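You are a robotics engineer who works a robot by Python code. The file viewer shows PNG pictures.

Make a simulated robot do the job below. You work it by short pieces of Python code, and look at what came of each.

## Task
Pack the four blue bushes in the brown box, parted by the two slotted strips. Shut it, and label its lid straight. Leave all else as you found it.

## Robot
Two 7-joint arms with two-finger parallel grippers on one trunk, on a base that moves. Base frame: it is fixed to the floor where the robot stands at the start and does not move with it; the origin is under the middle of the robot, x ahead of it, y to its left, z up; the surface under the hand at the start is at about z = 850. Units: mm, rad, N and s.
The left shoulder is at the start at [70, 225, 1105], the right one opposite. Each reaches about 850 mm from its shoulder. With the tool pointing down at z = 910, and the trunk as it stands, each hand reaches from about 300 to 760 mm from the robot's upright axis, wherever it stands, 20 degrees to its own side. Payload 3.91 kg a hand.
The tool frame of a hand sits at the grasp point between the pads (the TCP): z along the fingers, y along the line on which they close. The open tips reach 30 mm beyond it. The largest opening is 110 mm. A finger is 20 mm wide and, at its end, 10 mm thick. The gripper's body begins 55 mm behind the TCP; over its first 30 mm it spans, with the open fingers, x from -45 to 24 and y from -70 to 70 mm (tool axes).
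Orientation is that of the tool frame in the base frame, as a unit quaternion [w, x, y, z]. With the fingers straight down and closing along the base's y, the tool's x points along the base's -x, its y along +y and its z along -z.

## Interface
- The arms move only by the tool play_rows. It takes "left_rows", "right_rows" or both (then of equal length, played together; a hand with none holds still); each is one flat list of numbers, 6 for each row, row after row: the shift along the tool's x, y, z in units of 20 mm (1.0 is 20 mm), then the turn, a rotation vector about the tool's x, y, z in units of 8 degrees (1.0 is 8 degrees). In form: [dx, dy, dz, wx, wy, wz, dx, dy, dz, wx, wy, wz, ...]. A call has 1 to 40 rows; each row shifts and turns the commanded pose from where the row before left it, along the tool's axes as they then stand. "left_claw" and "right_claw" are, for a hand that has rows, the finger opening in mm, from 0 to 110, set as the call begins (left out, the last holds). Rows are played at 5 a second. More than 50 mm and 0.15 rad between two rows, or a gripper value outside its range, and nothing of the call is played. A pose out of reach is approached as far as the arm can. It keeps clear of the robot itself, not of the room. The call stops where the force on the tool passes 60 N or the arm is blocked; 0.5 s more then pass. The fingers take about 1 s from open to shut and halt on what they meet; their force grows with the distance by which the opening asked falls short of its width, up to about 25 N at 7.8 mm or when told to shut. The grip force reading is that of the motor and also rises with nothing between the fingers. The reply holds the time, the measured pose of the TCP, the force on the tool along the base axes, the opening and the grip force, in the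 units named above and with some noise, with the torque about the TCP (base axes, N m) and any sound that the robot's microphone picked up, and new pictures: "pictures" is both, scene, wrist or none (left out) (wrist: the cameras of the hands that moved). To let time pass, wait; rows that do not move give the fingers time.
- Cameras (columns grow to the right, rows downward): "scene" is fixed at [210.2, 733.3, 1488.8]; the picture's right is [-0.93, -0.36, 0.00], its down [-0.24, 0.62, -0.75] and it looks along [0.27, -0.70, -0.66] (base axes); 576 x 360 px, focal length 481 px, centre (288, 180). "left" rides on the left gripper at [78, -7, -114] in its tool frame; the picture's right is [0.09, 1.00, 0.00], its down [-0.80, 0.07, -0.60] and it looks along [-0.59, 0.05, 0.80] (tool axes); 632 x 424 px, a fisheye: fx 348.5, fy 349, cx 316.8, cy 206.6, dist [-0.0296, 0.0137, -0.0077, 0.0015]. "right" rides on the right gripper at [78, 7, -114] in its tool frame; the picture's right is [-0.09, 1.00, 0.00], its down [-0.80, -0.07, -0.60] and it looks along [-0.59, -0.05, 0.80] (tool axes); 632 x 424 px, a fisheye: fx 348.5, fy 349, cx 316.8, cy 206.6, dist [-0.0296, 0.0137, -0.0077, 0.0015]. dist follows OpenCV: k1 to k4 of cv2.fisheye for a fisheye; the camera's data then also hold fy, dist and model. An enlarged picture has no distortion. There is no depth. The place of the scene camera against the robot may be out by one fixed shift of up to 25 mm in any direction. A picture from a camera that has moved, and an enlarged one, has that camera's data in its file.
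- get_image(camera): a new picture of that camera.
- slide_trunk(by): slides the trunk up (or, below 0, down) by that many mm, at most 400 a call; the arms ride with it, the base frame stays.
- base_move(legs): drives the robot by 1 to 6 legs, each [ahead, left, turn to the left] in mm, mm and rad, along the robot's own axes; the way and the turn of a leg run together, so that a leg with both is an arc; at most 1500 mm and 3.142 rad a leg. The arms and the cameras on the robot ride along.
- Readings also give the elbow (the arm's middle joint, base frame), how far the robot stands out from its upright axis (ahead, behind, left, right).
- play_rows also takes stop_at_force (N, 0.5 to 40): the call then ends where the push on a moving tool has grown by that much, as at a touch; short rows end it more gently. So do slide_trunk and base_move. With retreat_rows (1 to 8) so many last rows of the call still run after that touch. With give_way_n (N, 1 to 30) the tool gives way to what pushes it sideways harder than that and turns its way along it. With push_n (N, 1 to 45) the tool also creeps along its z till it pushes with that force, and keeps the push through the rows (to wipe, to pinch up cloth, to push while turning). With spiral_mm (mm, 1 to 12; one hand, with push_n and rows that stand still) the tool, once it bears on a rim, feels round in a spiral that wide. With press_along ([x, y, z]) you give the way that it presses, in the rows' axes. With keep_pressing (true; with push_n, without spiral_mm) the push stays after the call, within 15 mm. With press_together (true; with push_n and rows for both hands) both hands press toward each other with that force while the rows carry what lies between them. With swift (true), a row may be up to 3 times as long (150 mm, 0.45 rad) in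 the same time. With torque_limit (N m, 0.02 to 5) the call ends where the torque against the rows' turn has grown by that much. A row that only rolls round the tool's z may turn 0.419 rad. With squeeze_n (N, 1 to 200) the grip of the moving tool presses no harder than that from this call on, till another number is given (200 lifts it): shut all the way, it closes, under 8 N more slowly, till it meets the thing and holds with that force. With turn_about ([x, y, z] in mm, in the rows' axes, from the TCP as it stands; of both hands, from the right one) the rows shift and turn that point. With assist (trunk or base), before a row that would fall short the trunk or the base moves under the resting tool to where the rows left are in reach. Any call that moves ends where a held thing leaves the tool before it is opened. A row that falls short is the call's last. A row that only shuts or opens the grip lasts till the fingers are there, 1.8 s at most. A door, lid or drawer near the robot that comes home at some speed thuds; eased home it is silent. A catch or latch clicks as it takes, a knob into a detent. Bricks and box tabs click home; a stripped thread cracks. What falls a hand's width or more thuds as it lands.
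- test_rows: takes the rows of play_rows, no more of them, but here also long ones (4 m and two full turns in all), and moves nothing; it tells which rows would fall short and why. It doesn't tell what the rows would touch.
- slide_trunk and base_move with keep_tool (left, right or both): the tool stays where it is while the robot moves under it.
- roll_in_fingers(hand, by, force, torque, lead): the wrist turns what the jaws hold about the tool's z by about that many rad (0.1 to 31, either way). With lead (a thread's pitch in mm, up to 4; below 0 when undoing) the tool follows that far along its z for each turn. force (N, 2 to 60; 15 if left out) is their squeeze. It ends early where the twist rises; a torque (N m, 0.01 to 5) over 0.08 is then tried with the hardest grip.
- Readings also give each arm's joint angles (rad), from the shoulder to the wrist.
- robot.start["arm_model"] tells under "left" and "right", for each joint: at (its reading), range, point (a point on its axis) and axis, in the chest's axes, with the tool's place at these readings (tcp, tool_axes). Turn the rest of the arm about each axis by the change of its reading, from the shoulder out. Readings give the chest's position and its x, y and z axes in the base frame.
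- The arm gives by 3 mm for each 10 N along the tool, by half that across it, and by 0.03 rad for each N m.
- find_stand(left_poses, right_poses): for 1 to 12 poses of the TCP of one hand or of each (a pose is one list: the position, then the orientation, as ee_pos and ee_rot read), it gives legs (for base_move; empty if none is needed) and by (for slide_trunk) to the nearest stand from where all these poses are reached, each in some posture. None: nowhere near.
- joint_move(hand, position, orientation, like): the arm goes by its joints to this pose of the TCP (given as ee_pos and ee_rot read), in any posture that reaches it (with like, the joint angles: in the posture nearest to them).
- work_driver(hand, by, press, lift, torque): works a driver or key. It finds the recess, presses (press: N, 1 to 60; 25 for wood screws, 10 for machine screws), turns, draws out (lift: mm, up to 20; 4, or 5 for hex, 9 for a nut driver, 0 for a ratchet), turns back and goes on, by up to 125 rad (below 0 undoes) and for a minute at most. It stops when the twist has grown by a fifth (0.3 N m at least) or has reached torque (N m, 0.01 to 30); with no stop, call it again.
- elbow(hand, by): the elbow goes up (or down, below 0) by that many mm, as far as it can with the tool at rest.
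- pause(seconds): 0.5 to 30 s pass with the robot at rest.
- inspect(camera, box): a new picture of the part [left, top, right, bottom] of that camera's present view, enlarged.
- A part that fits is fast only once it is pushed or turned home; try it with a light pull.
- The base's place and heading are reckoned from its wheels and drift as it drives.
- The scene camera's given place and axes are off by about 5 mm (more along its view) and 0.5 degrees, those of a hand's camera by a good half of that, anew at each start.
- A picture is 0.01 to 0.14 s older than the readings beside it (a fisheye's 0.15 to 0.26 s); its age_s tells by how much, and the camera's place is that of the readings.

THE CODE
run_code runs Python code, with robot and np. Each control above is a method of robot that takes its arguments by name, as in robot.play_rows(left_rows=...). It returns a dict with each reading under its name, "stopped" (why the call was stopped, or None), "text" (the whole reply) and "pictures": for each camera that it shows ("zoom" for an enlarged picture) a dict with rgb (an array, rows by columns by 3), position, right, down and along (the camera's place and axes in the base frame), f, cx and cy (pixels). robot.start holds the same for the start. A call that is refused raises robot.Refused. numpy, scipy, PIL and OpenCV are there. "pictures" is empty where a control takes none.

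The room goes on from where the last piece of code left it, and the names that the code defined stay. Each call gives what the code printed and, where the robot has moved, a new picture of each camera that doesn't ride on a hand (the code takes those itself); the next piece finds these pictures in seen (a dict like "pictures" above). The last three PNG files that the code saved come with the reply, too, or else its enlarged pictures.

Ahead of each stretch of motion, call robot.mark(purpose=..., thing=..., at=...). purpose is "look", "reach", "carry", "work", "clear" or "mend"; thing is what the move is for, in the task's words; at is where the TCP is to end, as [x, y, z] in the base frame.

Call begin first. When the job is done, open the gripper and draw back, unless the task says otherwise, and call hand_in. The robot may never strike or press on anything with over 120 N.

Request:
begin()

```text
The code runs in /workdir/runs/start0.
time_s: 0.0
left_ee_pos: [370.2, 59.3, 1047.8]
left_ee_rot: [0.0, 0.001, 1.0, 0.001]
left_ft_force: [0.4, 0.0, 0.2]
left_ft_torque: [0.02, -0.03, 0.01]
left_opening: 110.1
left_finger_force: 0.0
left_joint angles: [2.808, 0.326, -2.199, 2.063, -0.867, 0.948, -3.005]
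left_elbow: [175.5, 307.0, 1373.1]
right_ee_pos: [411.7, -303.5, 1007.3]
right_ee_rot: [-0.001, 0.0, 1.0, 0.002]
right_ft_force: [0.1, 0.1, -0.7]
right_ft_torque: [-0.02, -0.02, -0.03]
right_opening: 109.9
right_finger_force: 0.1
right_joint angles: [-0.236, 2.372, 0.429, 2.042, -1.225, 0.71, 2.449]
right_elbow: [139.6, -428.5, 1315.3]
trunk travel left (down, up): [-600.0, 340.0]
robot x, y, heading: [2.3, 0.7, -0.004]
stands out: [465.0, 265.0, 376.0, 510.0]
chest position: [3.5, 0.5, 1105.1]
chest axes: [[1.0, 0.0, -0.003], [0.0, 1.0, 0.001], [0.003, -0.001, 1.0]]
at 0 s; pictures: scene
```

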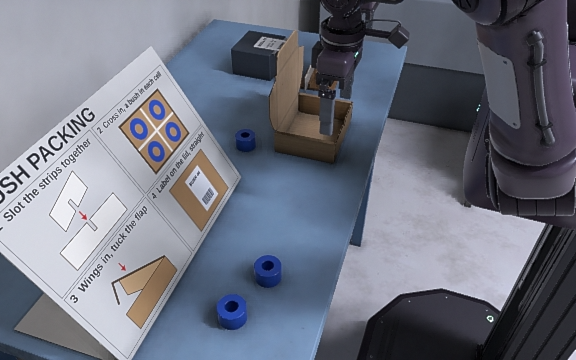

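```python
from PIL import Image
import json
print({k:(v if k not in('pictures','arm_model','text') else '...') for k,v in robot.start.items()})
print(robot.start['arm_model'])
def save(p,name,scale=1):
    im=Image.fromarray(np.asarray(p['rgb']).astype(np.uint8))
    if scale!=1: im=im.resize((int(im.width*scale),int(im.height*scale)),Image.LANCZOS)
    im.save(name)
P={}
for c in ['scene','left','right']:
    r=robot.get_image(camera=c)
    p=r['pictures'][c]; P[c+'0']=p
    print(c,{k:v for k,v in p.items() if k!='rgb'})
    save(p,c+'0.png',2)
```

```text
{'stopped': None, 'text': '...', 'time_s': 0.0, 'left_ee_pos': [370.2, 59.3, 1047.8], 'left_ee_rot': [0.0, 0.001, 1.0, 0.001], 'left_ft_force': [0.4, 0.0, 0.2], 'left_ft_torque': [0.02, -0.03, 0.01], 'left_opening': 110.1, 'left_finger_force': 0.0, 'left_joint angles': [2.808, 0.326, -2.199, 2.063, -0.867, 0.948, -3.005], 'left_elbow': [175.5, 307.0, 1373.1], 'right_ee_pos': [411.7, -303.5, 1007.3], 'right_ee_rot': [-0.001, 0.0, 1.0, 0.002], 'right_ft_force': [0.1, 0.1, -0.7], 'right_ft_torque': [-0.02, -0.02, -0.03], 'right_opening': 109.9, 'right_finger_force': 0.1, 'right_joint angles': [-0.236, 2.372, 0.429, 2.042, -1.225, 0.71, 2.449], 'right_elbow': [139.6, -428.5, 1315.3], 'trunk travel left (down, up)': [-600.0, 340.0], 'robot x, y, heading': [2.3, 0.7, -0.004], 'stands out': [465.0, 265.0, 376.0, 510.0], 'chest position': [3.5, 0.5, 1105.1], 'chest axes': [[1.0, 0.0, -0.003], [0.0, 1.0, 0.001], [0.003, -0.001, 1.0]], 'pictures': '...', 'arm_model': '...'}
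{'left': {'at': [2.80754, 0.32638, -2.19981, 2.06315, -0.86673, 0.94736, -3.00511], 'range': [[-1.15192, 2.96706], [-0.40143, 2.56563], [-2.56563, 2.56563], [0.03491, 2.51327], [-1.46608, 1.46608], [-2.00713, 2.00713], [-3.00197, 3.00197]], 'point': [[66.6, 156.1, 0.2], [66.6, 226.1, 0.2], [94.4, 255.1, 80.8], [171.8, 307.3, 269.9], [302.7, 70.0, 179.3], [363.3, 61.7, 135.8], [363.6, 61.7, 80.8]], 'axis': [[0.0, -1.0, 0.001], [-0.9457, 0.0003, 0.325], [-0.3079, -0.3216, -0.8954], [0.7033, 0.5569, -0.4418], [-0.5742, 0.0786, -0.8149], [0.1359, 0.9907, -0.0001], [-0.0052, 0.0008, 1.0]], 'slides': [False, False, False, False, False, False, False], 'tcp': [364.3, 61.6, -54.2], 'tool_axes': [[-1.0, -0.0001, -0.0052], [-0.0001, 1.0, -0.0009], [0.0052, -0.0008, -1.0]]}, 'right': {'at': [-0.23614, 2.37208, 0.43022, 2.04186, -1.2254, 0.71087, 2.4487], 'range': [[-1.15192, 2.96706], [-0.40143, 2.56563], [-2.56563, 2.56563], [0.03491, 2.51327], [-1.46608, 1.46608], [-2.00713, 2.00713], [-3.00197, 3.00197]], 'point': [[66.6, -153.9, 0.6], [66.6, -223.9, 0.6], [81.6, -286.4, 63.6], [135.4, -426.4, 211.9], [367.2, -270.1, 152.8], [405.1, -301.4, 96.2], [405.4, -301.5, 41.2]], 'axis': [[0.0, -1.0, 0.001], [-0.9729, 0.0002, 0.231], [0.1659, -0.6951, 0.6995], [-0.2596, 0.6535, 0.711], [0.5796, -0.4834, 0.656], [0.6389, 0.7693, 0.0025], [0.0052, -0.0011, -1.0]], 'slides': [False, False, False, False, False, False, False], 'tcp': [406.1, -301.6, -93.8], 'tool_axes': [[-1.0, 0.0002, -0.0052], [0.0002, 1.0, -0.0011], [0.0052, -0.0011, -1.0]]}}
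scene {'position': array([ 210.2,  733.3, 1488.8]), 'right': array([-0.9339, -0.3576,  0.    ]), 'down': array([-0.2361,  0.6166, -0.751 ]), 'along': array([ 0.2686, -0.7013, -0.6603]), 'f': 480.6, 'cx': 288.0, 'cy': 180.0, 'age_s': 0.098}
left {'position': array([ 293.4,   51.8, 1163.1]), 'right': array([-0.0873,  0.9962,  0.0025]), 'down': array([0.8018, 0.0688, 0.5936]), 'along': array([ 0.5911,  0.0538, -0.8048]), 'f': 348.5, 'cx': 316.8, 'cy': 206.6, 'fy': 349.0, 'dist': array([-0.0296,  0.0137, -0.0077,  0.0015]), 'model': 'fisheye', 'age_s': 0.209}
right {'position': array([ 334.4, -297.7, 1122.5]), 'right': array([ 8.850e-02,  9.961e-01, -6.000e-04]), 'down': array([ 0.8017, -0.0708,  0.5936]), 'along': array([ 0.5911, -0.053 , -0.8048]), 'f': 348.5, 'cx': 316.8, 'cy': 206.6, 'fy': 349.0, 'dist': array([-0.0296,  0.0137, -0.0077,  0.0015]), 'model': 'fisheye', 'age_s': 0.243}
at 0 s; pictures: scene0.png, left0.png, right0.png
```

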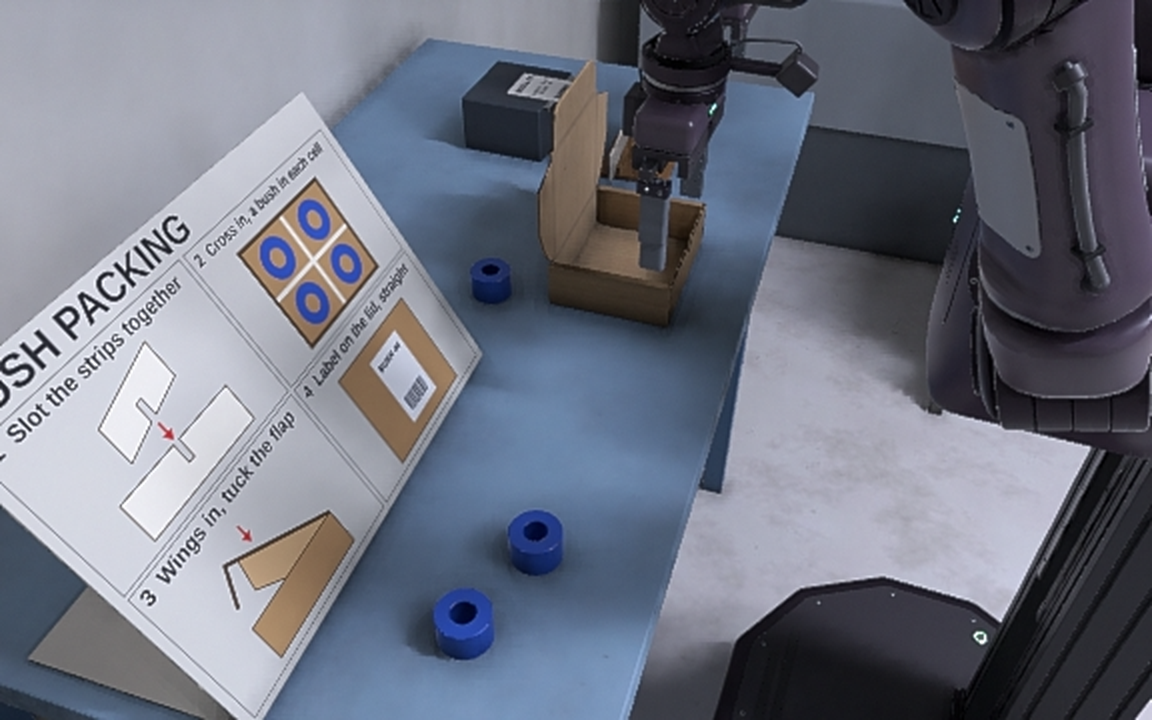

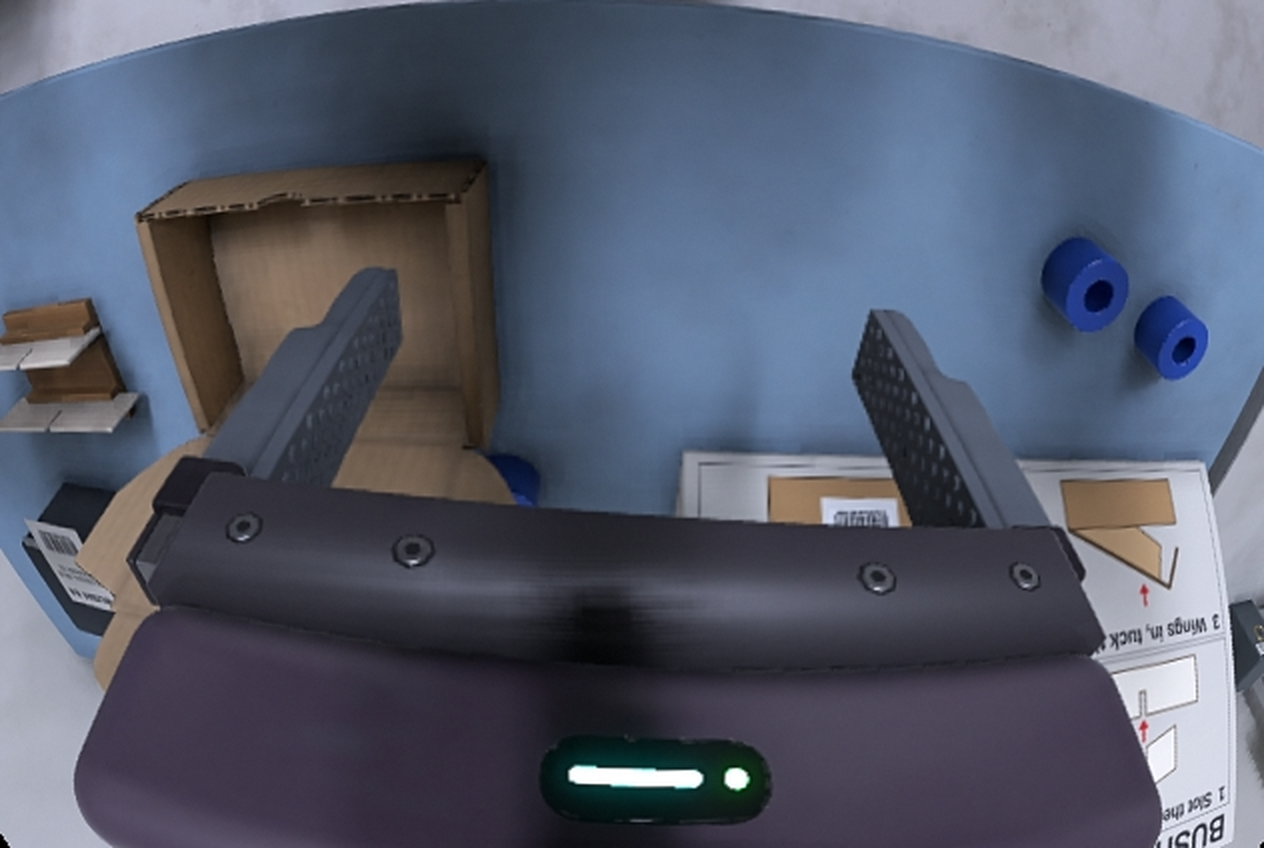

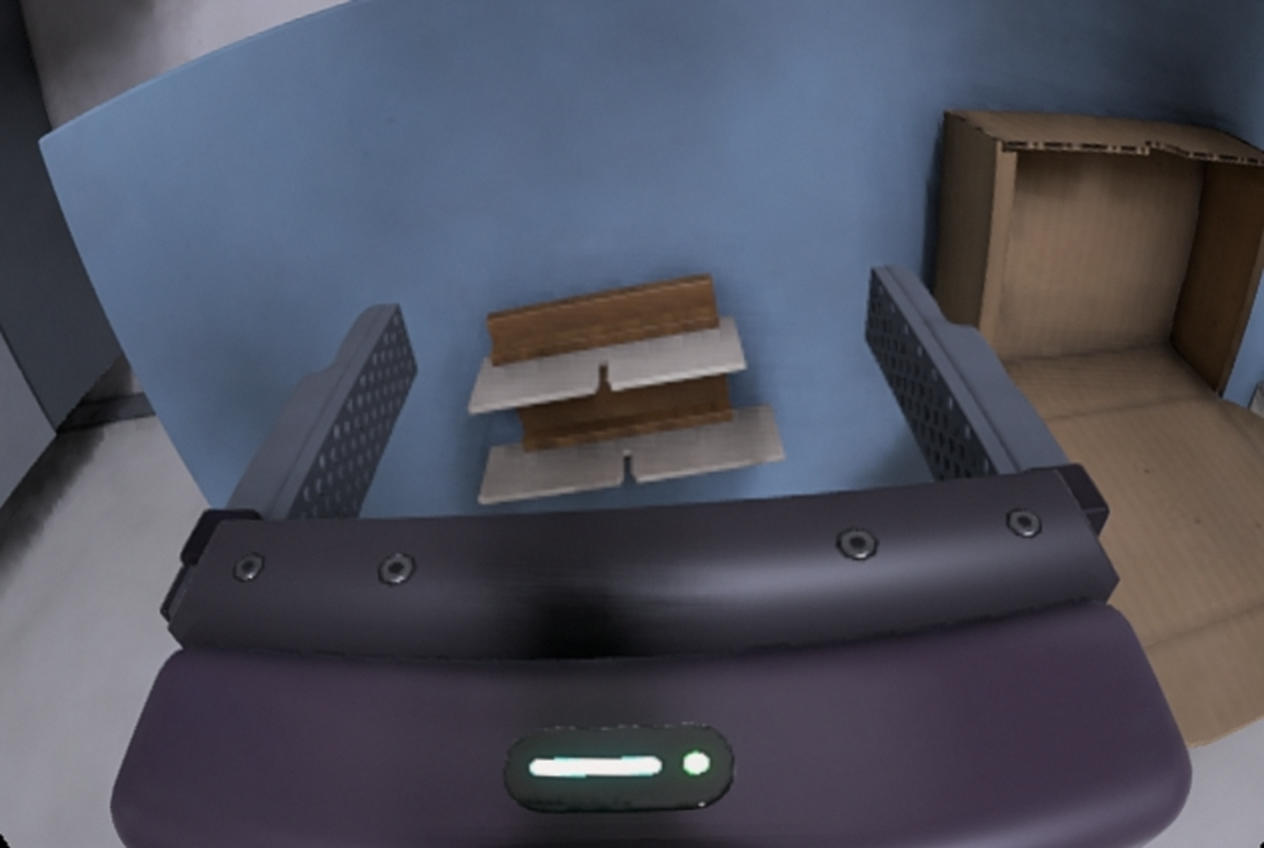

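```python
def zoom(cam,box,name,scale=1):
    r=robot.inspect(camera=cam,box=list(box))
    p=r['pictures']['zoom']; P[name]=p
    save(p,name+'.png',scale)
    print(name,p['rgb'].shape,{k:v for k,v in p.items() if k!='rgb'})
    return p
zoom('scene',[210,10,370,170],'z1')
zoom('scene',[0,40,250,360],'z2')
zoom('right',[215,115,415,265],'z3')
```

```text
z1 (360, 576, 3) {'position': array([ 210.2,  733.3, 1488.8]), 'right': array([-0.9339, -0.3576,  0.    ]), 'down': array([-0.2361,  0.6166, -0.751 ]), 'along': array([ 0.2686, -0.7013, -0.6603]), 'f': 1081.4, 'cx': 283.5, 'cy': 382.5, 'age_s': 0.098}
z2 (360, 576, 3) {'position': array([ 210.2,  733.3, 1488.8]), 'right': array([-0.9339, -0.3576,  0.    ]), 'down': array([-0.2361,  0.6166, -0.751 ]), 'along': array([ 0.2686, -0.7013, -0.6603]), 'f': 540.7, 'cx': 324.0, 'cy': 157.5, 'age_s': 0.098}
z3 (632, 632, 3) {'position': array([ 334.4, -297.7, 1122.5]), 'right': array([ 8.850e-02,  9.961e-01, -6.000e-04]), 'down': array([ 0.8017, -0.0708,  0.5936]), 'along': array([ 0.5911, -0.053 , -0.8048]), 'f': 1040.2, 'cx': 321.9, 'cy': 369.7, 'age_s': 0.243}
at 0 s; pictures: z1.png, z2.png, z3.png
```

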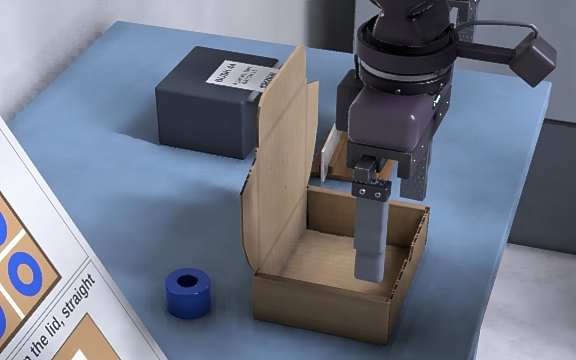

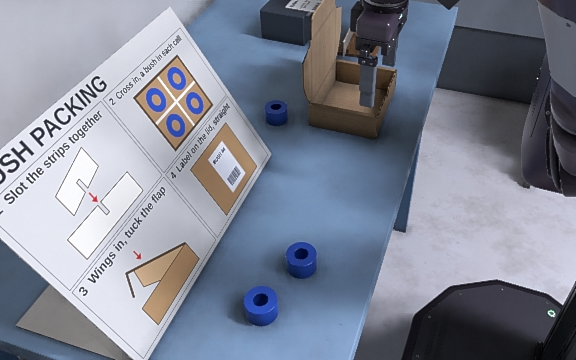

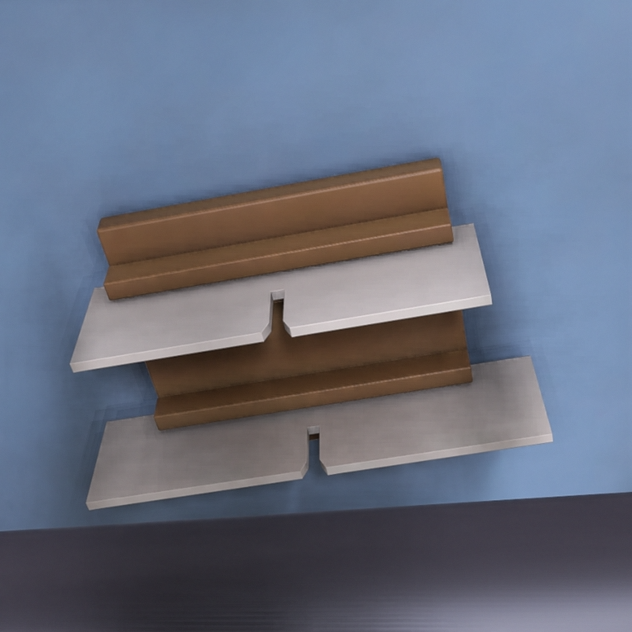

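```python
zoom('scene',[220,15,316,85],'z4',2)
zoom('scene',[260,70,366,170],'z5',2)
zoom('left',[50,60,270,280],'z6',1.5)
```

```text
z4 (360, 576, 3) {'position': array([ 210.2,  733.3, 1488.8]), 'right': array([-0.9339, -0.3576,  0.    ]), 'down': array([-0.2361,  0.6166, -0.751 ]), 'along': array([ 0.2686, -0.7013, -0.6603]), 'f': 2471.8, 'cx': 390.9, 'cy': 848.6, 'age_s': 0.098}
z5 (360, 576, 3) {'position': array([ 210.2,  733.3, 1488.8]), 'right': array([-0.9339, -0.3576,  0.    ]), 'down': array([-0.2361,  0.6166, -0.751 ]), 'along': array([ 0.2686, -0.7013, -0.6603]), 'f': 1730.3, 'cx': 198.0, 'cy': 396.0, 'age_s': 0.098}
z6 (632, 632, 3) {'position': array([ 293.4,   51.8, 1163.1]), 'right': array([-0.0873,  0.9962,  0.0025]), 'down': array([0.8018, 0.0688, 0.5936]), 'along': array([ 0.5911,  0.0538, -0.8048]), 'f': 668.9, 'cx': 722.7, 'cy': 421.8, 'age_s': 0.209}
at 0 s; pictures: z4.png, z5.png, z6.png
```

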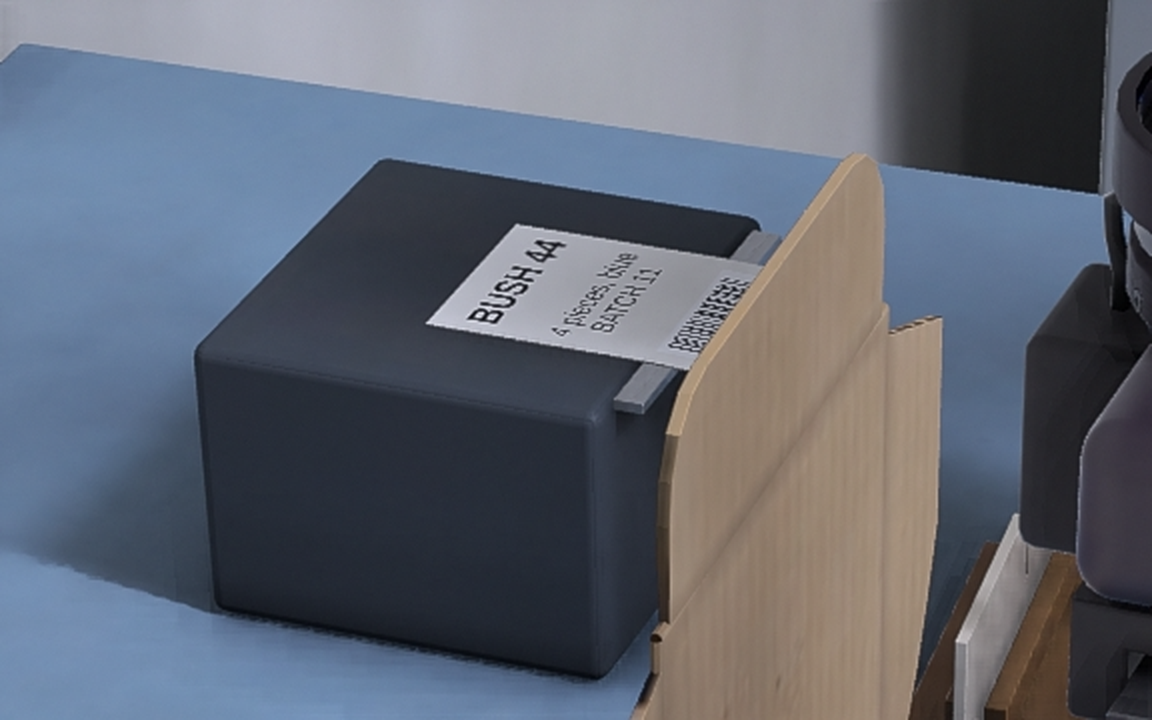

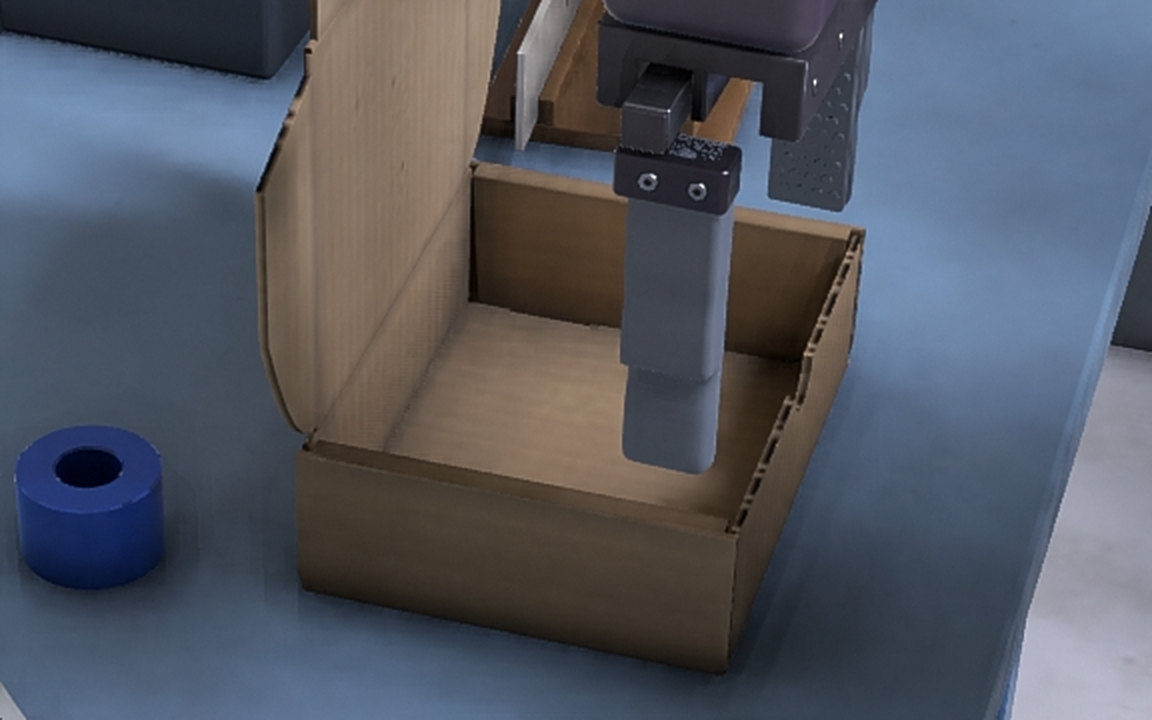

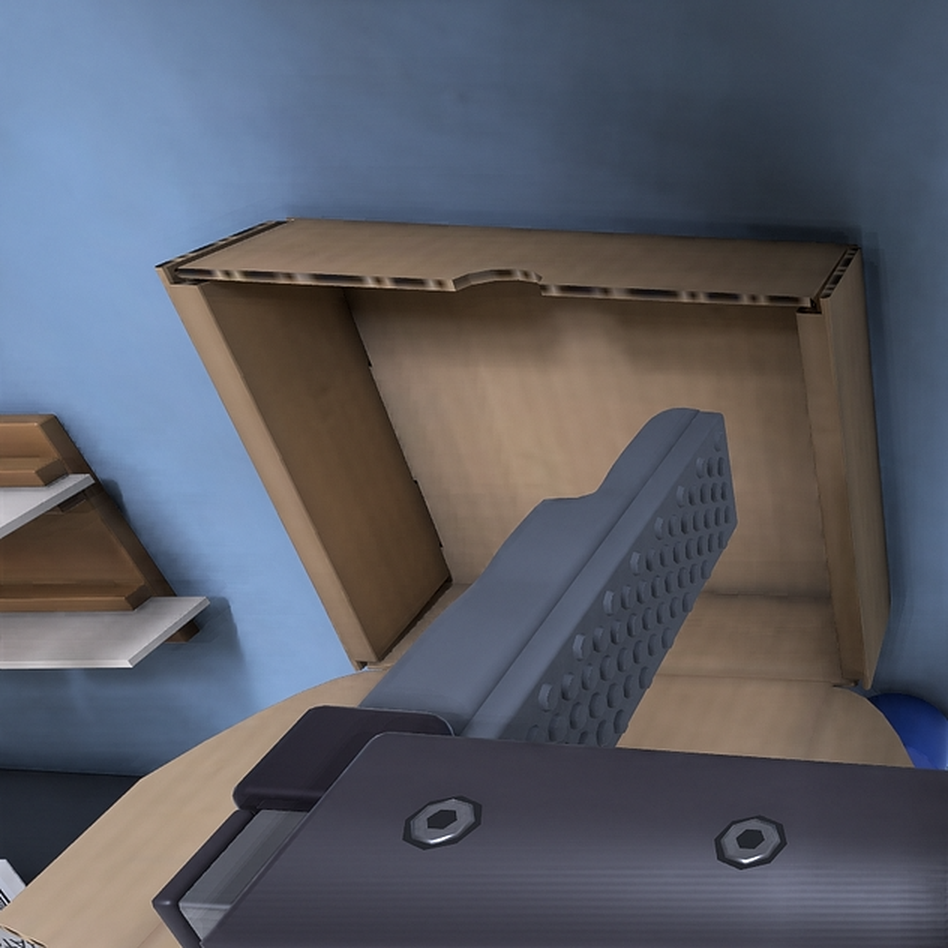

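```python
zoom('right',[440,30,632,260],'z7',1.5)
zoom('left',[0,130,130,350],'z8',1.5)
zoom('scene',[60,70,250,330],'z9',2)
```

```text
z7 (632, 632, 3) {'position': array([ 334.4, -297.7, 1122.5]), 'right': array([ 8.850e-02,  9.961e-01, -6.000e-04]), 'down': array([ 0.8017, -0.0708,  0.5936]), 'along': array([ 0.5911, -0.053 , -0.8048]), 'f': 530.0, 'cx': -198.4, 'cy': 488.0, 'age_s': 0.243}
z8 (632, 632, 3) {'position': array([ 293.4,   51.8, 1163.1]), 'right': array([-0.0873,  0.9962,  0.0025]), 'down': array([0.8018, 0.0688, 0.5936]), 'along': array([ 0.5911,  0.0538, -0.8048]), 'f': 629.8, 'cx': 973.6, 'cy': 208.7, 'age_s': 0.209}
z9 (360, 576, 3) {'position': array([ 210.2,  733.3, 1488.8]), 'right': array([-0.9339, -0.3576,  0.    ]), 'down': array([-0.2361,  0.6166, -0.751 ]), 'along': array([ 0.2686, -0.7013, -0.6603]), 'f': 665.5, 'cx': 398.8, 'cy': 152.3, 'age_s': 0.098}
at 0 s; pictures: z7.png, z8.png, z9.png
```

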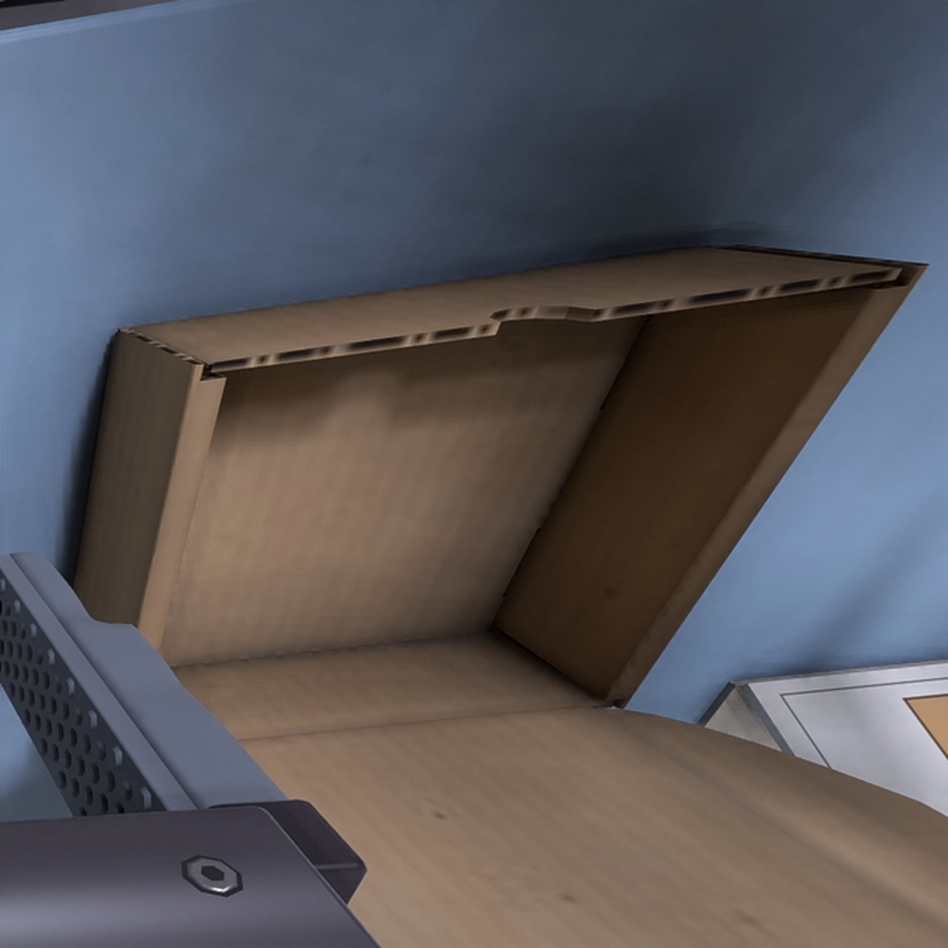

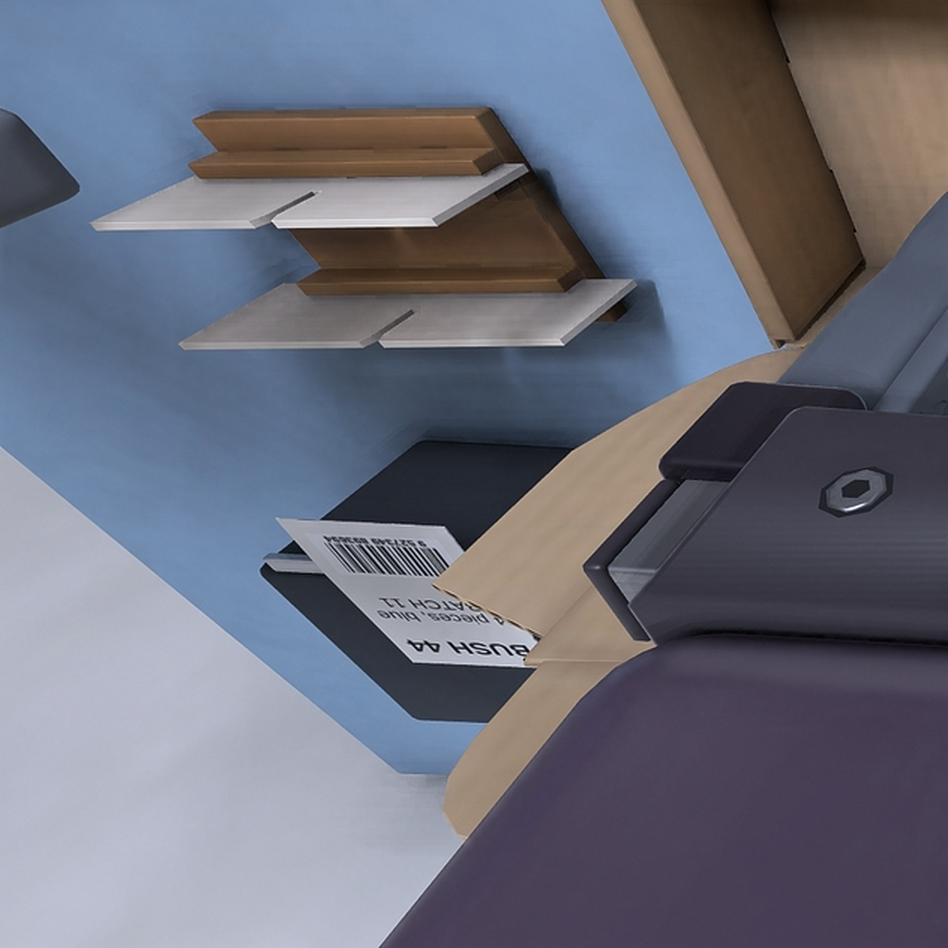

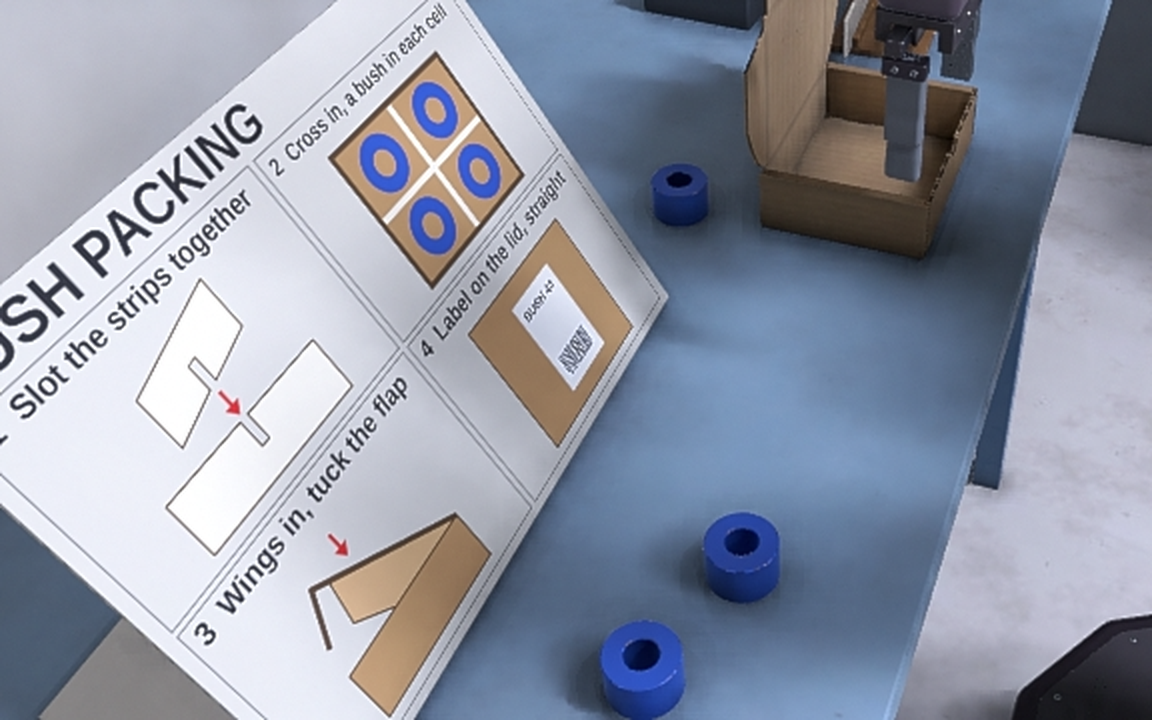

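```python
import cv2
from scipy.spatial.transform import Rotation as Rot
np.set_printoptions(precision=1,suppress=True)
def camR(p):
    M=np.array([p['right'],p['down'],p['along']],float).T
    u,s,vt=np.linalg.svd(M); return u@vt
def ray(p,u,v):
    fx=p['f']; fy=p.get('fy',fx) or fx
    x=(u-p['cx'])/fx; y=(v-p['cy'])/fy
    if p.get('model')=='fisheye':
        k=p['dist']; td=np.hypot(x,y); t=td
        for _ in range(20):
            t=t-(t*(1+k[0]*t**2+k[1]*t**4+k[2]*t**6+k[3]*t**8)-td)/(1+3*k[0]*t**2+5*k[1]*t**4+7*k[2]*t**6+9*k[3]*t**8)
        d=np.array([x/td*np.sin(t),y/td*np.sin(t),np.cos(t)]) if td>1e-9 else np.array([0,0,1.])
    else:
        d=np.array([x,y,1.]); d/=np.linalg.norm(d)
    return np.array(p['position'],float),camR(p)@d
def proj(p,X):
    d=camR(p).T@(np.array(X,float)-np.array(p['position'],float))
    fx=p['f']; fy=p.get('fy',fx) or fx
    if p.get('model')=='fisheye':
        k=p['dist']; r=np.hypot(d[0],d[1]); t=np.arctan2(r,d[2])
        td=t*(1+k[0]*t**2+k[1]*t**4+k[2]*t**6+k[3]*t**8)
        return np.array([p['cx']+fx*td*d[0]/r,p['cy']+fy*td*d[1]/r])
    return np.array([p['cx']+fx*d[0]/d[2],p['cy']+fy*d[1]/d[2]])
def onz(p,u,v,z,s=1):
    o,d=ray(p,u/s,v/s); return o+d*(z-o[2])/d[2]
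def tri(*obs):
    A=np.zeros((3,3));b=np.zeros(3);L=[]
    for p,u,v,s in obs:
        o,d=ray(p,u/s,v/s); M=np.eye(3)-np.outer(d,d); A+=M;b+=M@o;L.append((o,M))
    X=np.linalg.solve(A,b)
    return X,np.array([np.linalg.norm(M@(X-o)) for o,M in L])
z3,z5,z6,z7,z8,z4=[P[k] for k in['z3','z5','z6','z7','z8','z4']]
print('box front top -y',tri((z6,156,266,1.5),(z7,203,364,1.5)),tri((z6,156,266,1.5),(z7,203,364,1.5),(z5,864,229,2)))
print('box front top +y',tri((z6,820,298,1.5),(z7,928,264,1.5)),tri((z6,820,298,1.5),(z7,928,264,1.5),(z5,728,533,2)))
print('box front bot -y',tri((z6,280,220,1.5),(z7,120,329,1.5)))
print('box front bot +y',tri((z6,860,246,1.5),(z7,735,245,1.5)),onz(z5,724,673,850,2))
print('box back top +y',tri((z6,866,686,1.5),(z7,625,706,1.5)),onz(z5,300,590,850,2))
print('box back top -y',onz(z6,356,668,900,1.5))
print('strip1 top -y',tri((z3,71,370,1),(z8,92,227,1.5)))
print('strip1 top +y',tri((z3,491,301,1),(z8,436,224,1.5)))
print('strip1 bot +y',tri((z3,472,225,1),(z8,523,164,1.5)))
print('strip2 top -y',tri((z3,87,507,1),(z8,180,347,1.5)))
print('strip2 top +y',tri((z3,552,438,1),(z8,563,343,1.5)))
print('strip2 bot +y',tri((z3,530,357,1),(z8,632,280,1.5)))
print('strip2 bot -y',tri((z3,106,422,1),(z8,284,284,1.5)))
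print('rack front top -y',tri((z3,99,229,1),(z8,192,120,1.5)))
print('rack front top +y',tri((z3,441,166,1),(z8,476,117,1.5)))
print('rack front bot +y',tri((z3,438,158,1),(z8,490,108,1.5)))
print('rail top +y',tri((z3,452,240,1),(z8,474,168,1.5)))
print('label',tri((z4,517,223,2),(z8,413,663,1.5)))
print('labelbox corner',tri((z4,384,158,2),(z8,412,718,1.5)))
print('bushes',tri((P['scene0'],535,530,2),(P['left0'],1098,295,2)),tri((P['scene0'],463,611,2),(P['left0'],1183,348,2)),onz(z5,88,467,882,2))
```

```text
box front top -y (array([ 389.9, -174.7,  903.4]), array([0.4, 0.4])) (array([ 394.1, -175.5,  907.8]), array([ 6.3,  4.8, 10.8]))
box front top +y (array([383.1,  -8.1, 903.1]), array([0.1, 0.1])) (array([387.4, -10.1, 908.2]), array([ 6.2,  5.8, 11.4]))
box front bot -y (array([ 390.5, -175.1,  854.6]), array([0.1, 0.1]))
box front bot +y (array([383. ,  -6. , 856.8]), array([0.3, 0.3])) [399.7 -28.3 850. ]
box back top +y (array([513.3,  -1.8, 901.9]), array([0.3, 0.3])) [529.6 -20.5 850. ]
box back top -y [ 522.  -171.4  900. ]
strip1 top -y (array([ 493.4, -379.9,  896.7]), array([0.8, 0.8]))
strip1 top +y (array([ 482.1, -267.3,  896.5]), array([0.2, 0.2]))
strip1 bot +y (array([ 480.2, -267.9,  858.7]), array([0.5, 0.5]))
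strip2 top -y (array([ 544.1, -386.9,  896.7]), array([0.5, 0.5]))
strip2 top +y (array([ 530.3, -249.7,  896.2]), array([0.1, 0.1]))
strip2 bot +y (array([ 528.4, -250. ,  859.3]), array([0.1, 0.1]))
strip2 bot -y (array([ 543.2, -387.5,  858. ]), array([0.4, 0.4]))
rack front top -y (array([ 472.6, -374.4,  858. ]), array([0.4, 0.4]))
rack front top +y (array([ 462.5, -276.1,  857.4]), array([0.2, 0.2]))
rack front bot +y (array([ 462.6, -276.4,  851. ]), array([0.2, 0.2]))
rail top +y (array([ 477.6, -274.6,  869.4]), array([1.2, 1.2]))
label (array([ 714. , -387.5,  917.8]), array([5.7, 5.7]))
labelbox corner (array([ 767. , -419.2,  914.3]), array([5.4, 5.4]))
bushes (array([404.1, 301.1, 892.4]), array([6.2, 6.2])) (array([424.6, 387.7, 892.1]), array([5.9, 5.9])) [594.9 -15.1 882. ]
at 0 s; pictures: none, as the robot has not moved
```

```python
from scipy.optimize import least_squares
def shifted(p,d,rv=(0,0,0)):
    q=dict(p); q['position']=np.array(p['position'])+d
    Rr=Rot.from_rotvec(rv).as_matrix()
    for k in['right','down','along']: q[k]=Rr@np.array(p[k])
    return q
zs=zoom('scene',[300,20,400,120],'z10',2)
zs=zoom('left',[490,95,620,215],'z11',1.5)
zs=zoom('scene',[195,240,305,340],'z12',2)
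```

```text
z10 (360, 576, 3) {'position': array([ 210.2,  733.3, 1488.8]), 'right': array([-0.9, -0.4,  0. ]), 'down': array([-0.2,  0.6, -0.8]), 'along': array([ 0.3, -0.7, -0.7]), 'f': 1730.3, 'cx': 64.8, 'cy': 576.0, 'age_s': 0.098}
z11 (632, 632, 3) {'position': array([ 293.4,   51.8, 1163.1]), 'right': array([-0.1,  1. ,  0. ]), 'down': array([0.8, 0.1, 0.6]), 'along': array([ 0.6,  0.1, -0.8]), 'f': 838.1, 'cx': -458.4, 'cy': 501.9, 'age_s': 0.209}
z12 (360, 576, 3) {'position': array([ 210.2,  733.3, 1488.8]), 'right': array([-0.9, -0.4,  0. ]), 'down': array([-0.2,  0.6, -0.8]), 'along': array([ 0.3, -0.7, -0.7]), 'f': 1730.3, 'cx': 424.8, 'cy': -216.0, 'age_s': 0.098}
at 0 s; pictures: z10.png, z11.png, z12.png
```

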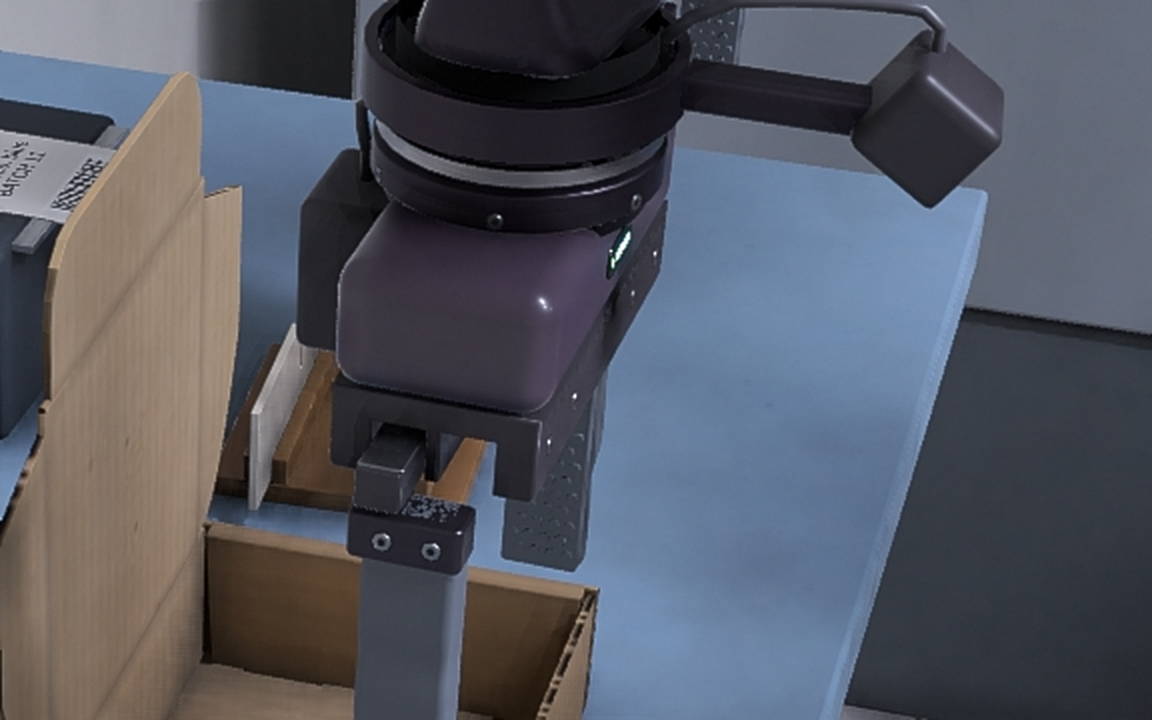

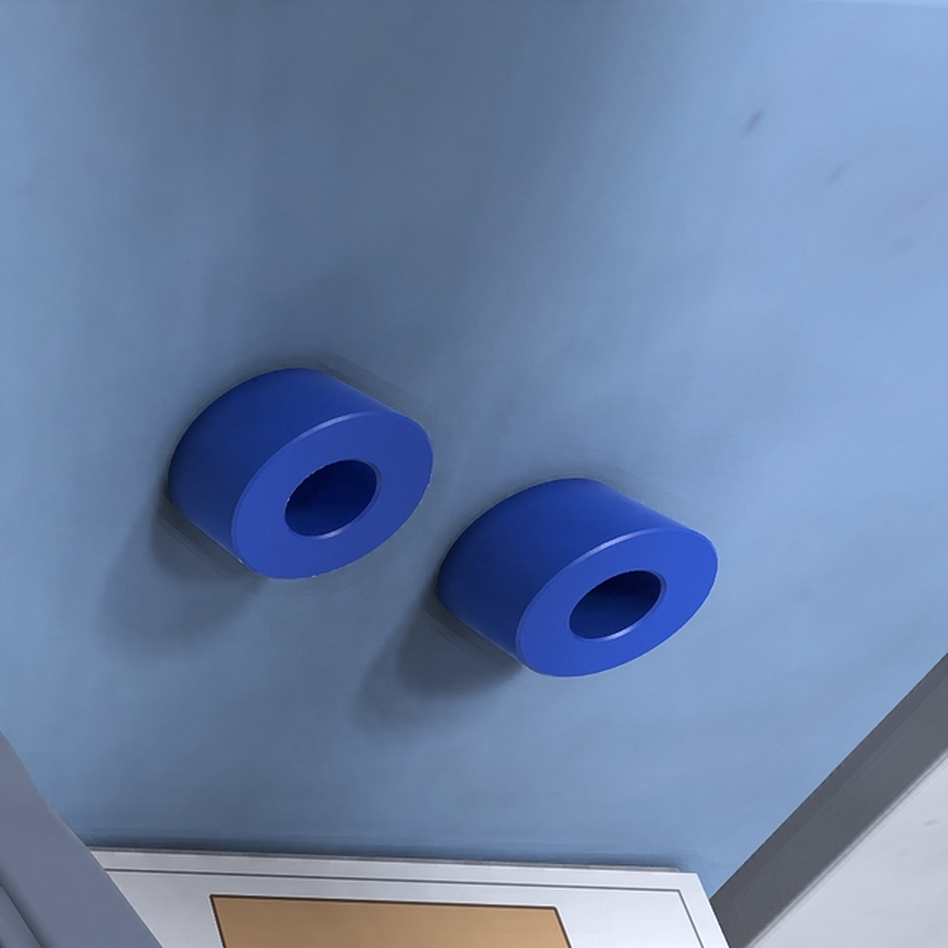

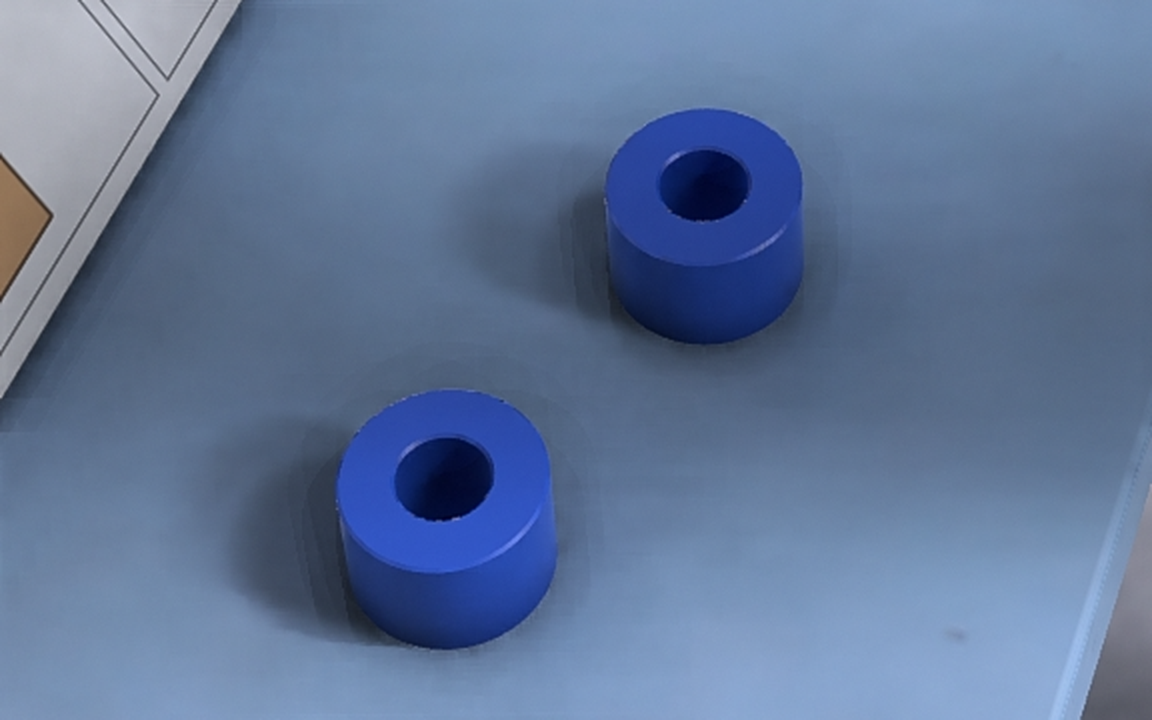

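```python
z10,z11,z12=P['z10'],P['z11'],P['z12']
known=[([389.9,-174.7,903.4],z5,864,229),([383.1,-8.1,903.1],z5,728,533),([513.3,-1.8,901.9],z5,303,447),
       ([530.3+1,-249.7,896.2],z10,255,414),([529.4,-250,858],z10,253,508)]
pairs=[((z12,704,184),(z11,332,497)),((z12,444,477),(z11,617,604)),((z4,517,223),(z8,413,663)),((z4,384,158),(z8,412,718))]
def res(x):
    r=[]
    for X,p,u,v in known:
        o,d=ray(shifted(p,x[:3],x[3:]),u/2,v/2); w=np.array(X)-o; r+=list(w-d*(w@d))
    for (p,u,v),(q,a,b) in pairs:
        X,e=tri((shifted(p,x[:3],x[3:]),u,v,2),(q,a,b,1.5)); r.append(e.sum())
    r+=list(x[3:]/0.008*0.8)+list(x[:3]/20*0.8)
    return np.array(r)
s=least_squares(res,np.array([-10,10,-5,0,0,0.]),x_scale=[1,1,1,.001,.001,.001]); print(s.x[:3],s.x[3:]*1000,res(s.x))
SC=s.x
def S(p): return shifted(p,SC[:3],SC[3:])
for (p,u,v),(q,a,b) in pairs: print(tri((S(p),u,v,2),(q,a,b,1.5)))
print('bush3',onz(S(z5),88,467,884,2))
print('bush diam',onz(S(z12),606,188,884,2)-onz(S(z12),802,184,884,2), 'bottom front', onz(S(z12),706,343,850,2),onz(S(z12),705,265,884,2))
print('box bot',onz(S(z5),724,673,850,2),onz(S(z5),300,590,850,2))
print('wing tip -y',tri((S(z4),942,317,2),(z8,433,585,1.5)))
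print('wing root -y',tri((S(z4),888,335,2),(z8,540,637,1.5)))
print('lid corner -y',tri((S(z4),886,303,2),(z8,524,662,1.5)))
print('table corner',onz(S(P['scene0']),428,38,850,2),onz(S(P['scene0']),815,92,850,2),onz(S(P['scene0']),628,719,850,2),onz(P['right0'],40,143,850,2))
print('board',onz(S(P['scene0']),482,355,850,2),onz(S(P['scene0']),262,719,850,2),onz(P['left0'],683,452,850,2),onz(P['left0'],1205,462,850,2))
print('lab box',onz(S(z4),604,679,850,2),onz(S(z4),216,608,850,2),onz(z8,420,441,850,1.5))
```

```text
[-5.7 24.9 19.3] [10.6 10.  -9.1] [ 0.6 -0.2  0.5 -2.2 -0.7  0.2 -0.2  0.7 -1.   1.1  0.2  0.3 -0.5  0.1
 -0.4  0.6  0.7  0.3  0.3  1.1  1.  -0.9 -0.2  1.   0.8]
(array([402.6, 311.7, 879.9]), array([0.3, 0.3]))
(array([424.6, 401.9, 880. ]), array([0.3, 0.3]))
(array([ 693.8, -365. ,  924.3]), array([0.1, 0.1]))
(array([ 746.2, -396.7,  920.2]), array([0.2, 0.2]))
bush3 [579.7   6.1 884. ]
bush diam [40.7 16.6  0. ] bottom front [394.2 332.1 850. ] [392.4 335.2 884. ]
box bot [383.2  -9.2 850. ] [514.6  -1.  850. ]
wing tip -y (array([ 520.5, -198.4, 1005.9]), array([0.5, 0.5]))
wing root -y (array([ 520.1, -161.2, 1019.5]), array([0.3, 0.3]))
lid corner -y (array([ 520.4, -160. , 1026.8]), array([0.7, 0.7]))
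table corner [ 951.3 -569.9  850. ] [ 331.2 -606.6  850. ] [285.1 423.7 850. ] [ 336.4 -603.8  850. ]
board [548.3 101.3 850. ] [532.3 516.6 850. ] [548.9 103.9 850. ] [532.7 538.4 850. ]
lab box [ 634.6 -275.5  850. ] [ 743.  -272.5  850. ] [ 636.1 -393.4  850. ]
at 0 s; pictures: none, as the robot has not moved
```

```python
print('floor back +y',tri((z7,494,628,1.5),(z6,833,598,1.5)), onz(z7,494,628,853,1.5))
print('floor back -y',tri((z6,452,582,1.5),(S(z5),470,302,2)), onz(z6,452,582,853,1.5))
print('floor front -y',onz(z6,345,290,853,1.5),'floor front +y',onz(z7,648,318,853,1.5))
print('top inner front -y',tri((z6,199,285,1.5),(z7,226,378,1.5)))
print('top inner front +y',tri((z6,797,312,1.5),(z7,876,288,1.5)))
print('top inner back +y',tri((z6,842,680,1.5),(z7,606,698,1.5)))
print('front wall top ends',tri((z6,178,273,1.5),(z7,213,369,1.5)),tri((z6,812,303,1.5),(z7,900,273,1.5)))
print('notch',tri((z6,452,284,1.5),(z7,497,330,1.5)),tri((z6,543,290,1.5),(z7,598,315,1.5)))
# lid plane
def onplane(p,u,v,X0,n,s=1):
    o,d=ray(p,u/s,v/s); n=np.array(n,float); return o+d*((np.array(X0)-o)@n)/(d@n)
yaw=np.radians(2.5); bx=np.array([np.cos(yaw),np.sin(yaw),0]); by=np.array([-np.sin(yaw),np.cos(yaw),0])
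X0=np.array([520.4,-160,1026.8])
for nm,(p,u,v) in dict(lidcorner_py=(z10,45,403),flap_py=(z10,50,268),flaptop_py=(z10,70,222),flaptop_my=(z10,180,73),wingtip_py=(z5,259,190),wingroot_py=(z5,305,72),wing_py2=(z5,266,350),wing_py3=(z5,303,432),lidbase_py=(z5,316,428)).items():
    print(nm,onplane(S(p),u,v,X0,bx,2))
print('board top',onplane(S(P['scene0']),303,93,[548.9,103,850],[-0.04,1,0],2))
print('strip slots',tri((z3,279,301,1),(z8,317,193,1.5)),tri((z3,314,435,1),(z8,413,311,1.5)))
print('label front',onz(z8,275,518,924,1.5),onz(z8,444,526,924,1.5),onz(S(z4),425,323,924,2),onz(S(z4),517,223,924,2))
print('lip',onz(S(z4),643,405,922,2),onz(S(z4),615,400,922,2),onz(z8,262,556,922,1.5))
```

```text
floor back +y (array([503.8, -19.7, 864.2]), array([1.2, 1.2])) [509.7  -8.4 853. ]
floor back -y (array([ 517.4, -161.9,  852.8]), array([0.6, 0.6])) [ 518.  -162.2  853. ]
floor front -y [ 410.6 -164.3  853. ] floor front +y [401.8 -15.1 853. ]
top inner front -y (array([ 394.3, -167. ,  902.1]), array([0.3, 0.3]))
top inner front +y (array([387.8, -14.7, 901.7]), array([0.1, 0.1]))
top inner back +y (array([510.3,  -9.6, 902. ]), array([1.1, 1.1]))
front wall top ends (array([ 391.7, -171. ,  902.1]), array([0.4, 0.4])) (array([385.1, -10.7, 901.2]), array([0.3, 0.3]))
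notch (array([ 388.7, -102.5,  901.7]), array([0.4, 0.4])) (array([387.7, -79.4, 902.1]), array([0., 0.]))
lidcorner_py [ 514.   -14.5 1029.9]
flap_py [ 514.3  -19.8 1067.3]
flaptop_py [ 515.   -36.4 1072.4]
flaptop_my [ 519.3 -135.1 1071.1]
wingtip_py [ 512.1   29.  1009.5]
wingroot_py [ 513.8   -8.9 1024. ]
wing_py2 [512.3  26.6 956.4]
wing_py3 [513.5  -2.9 908. ]
lidbase_py [514.  -14.4 901.5]
board top [ 699.1  109.  1116.2]
strip slots (array([ 487.2, -323.5,  878.3]), array([1.6, 1.6])) (array([ 536. , -318.3,  879.1]), array([1.3, 1.3]))
label front [ 601.3 -364.1  924. ] [ 600.7 -304.   924. ] [ 694.2 -305.3  924. ] [ 694.2 -366.   924. ]
lip [ 627.7 -288.1  922. ] [ 635.2 -288.   922. ] [ 627.5 -386.9  922. ]
at 0 s; pictures: none, as the robot has not moved
```

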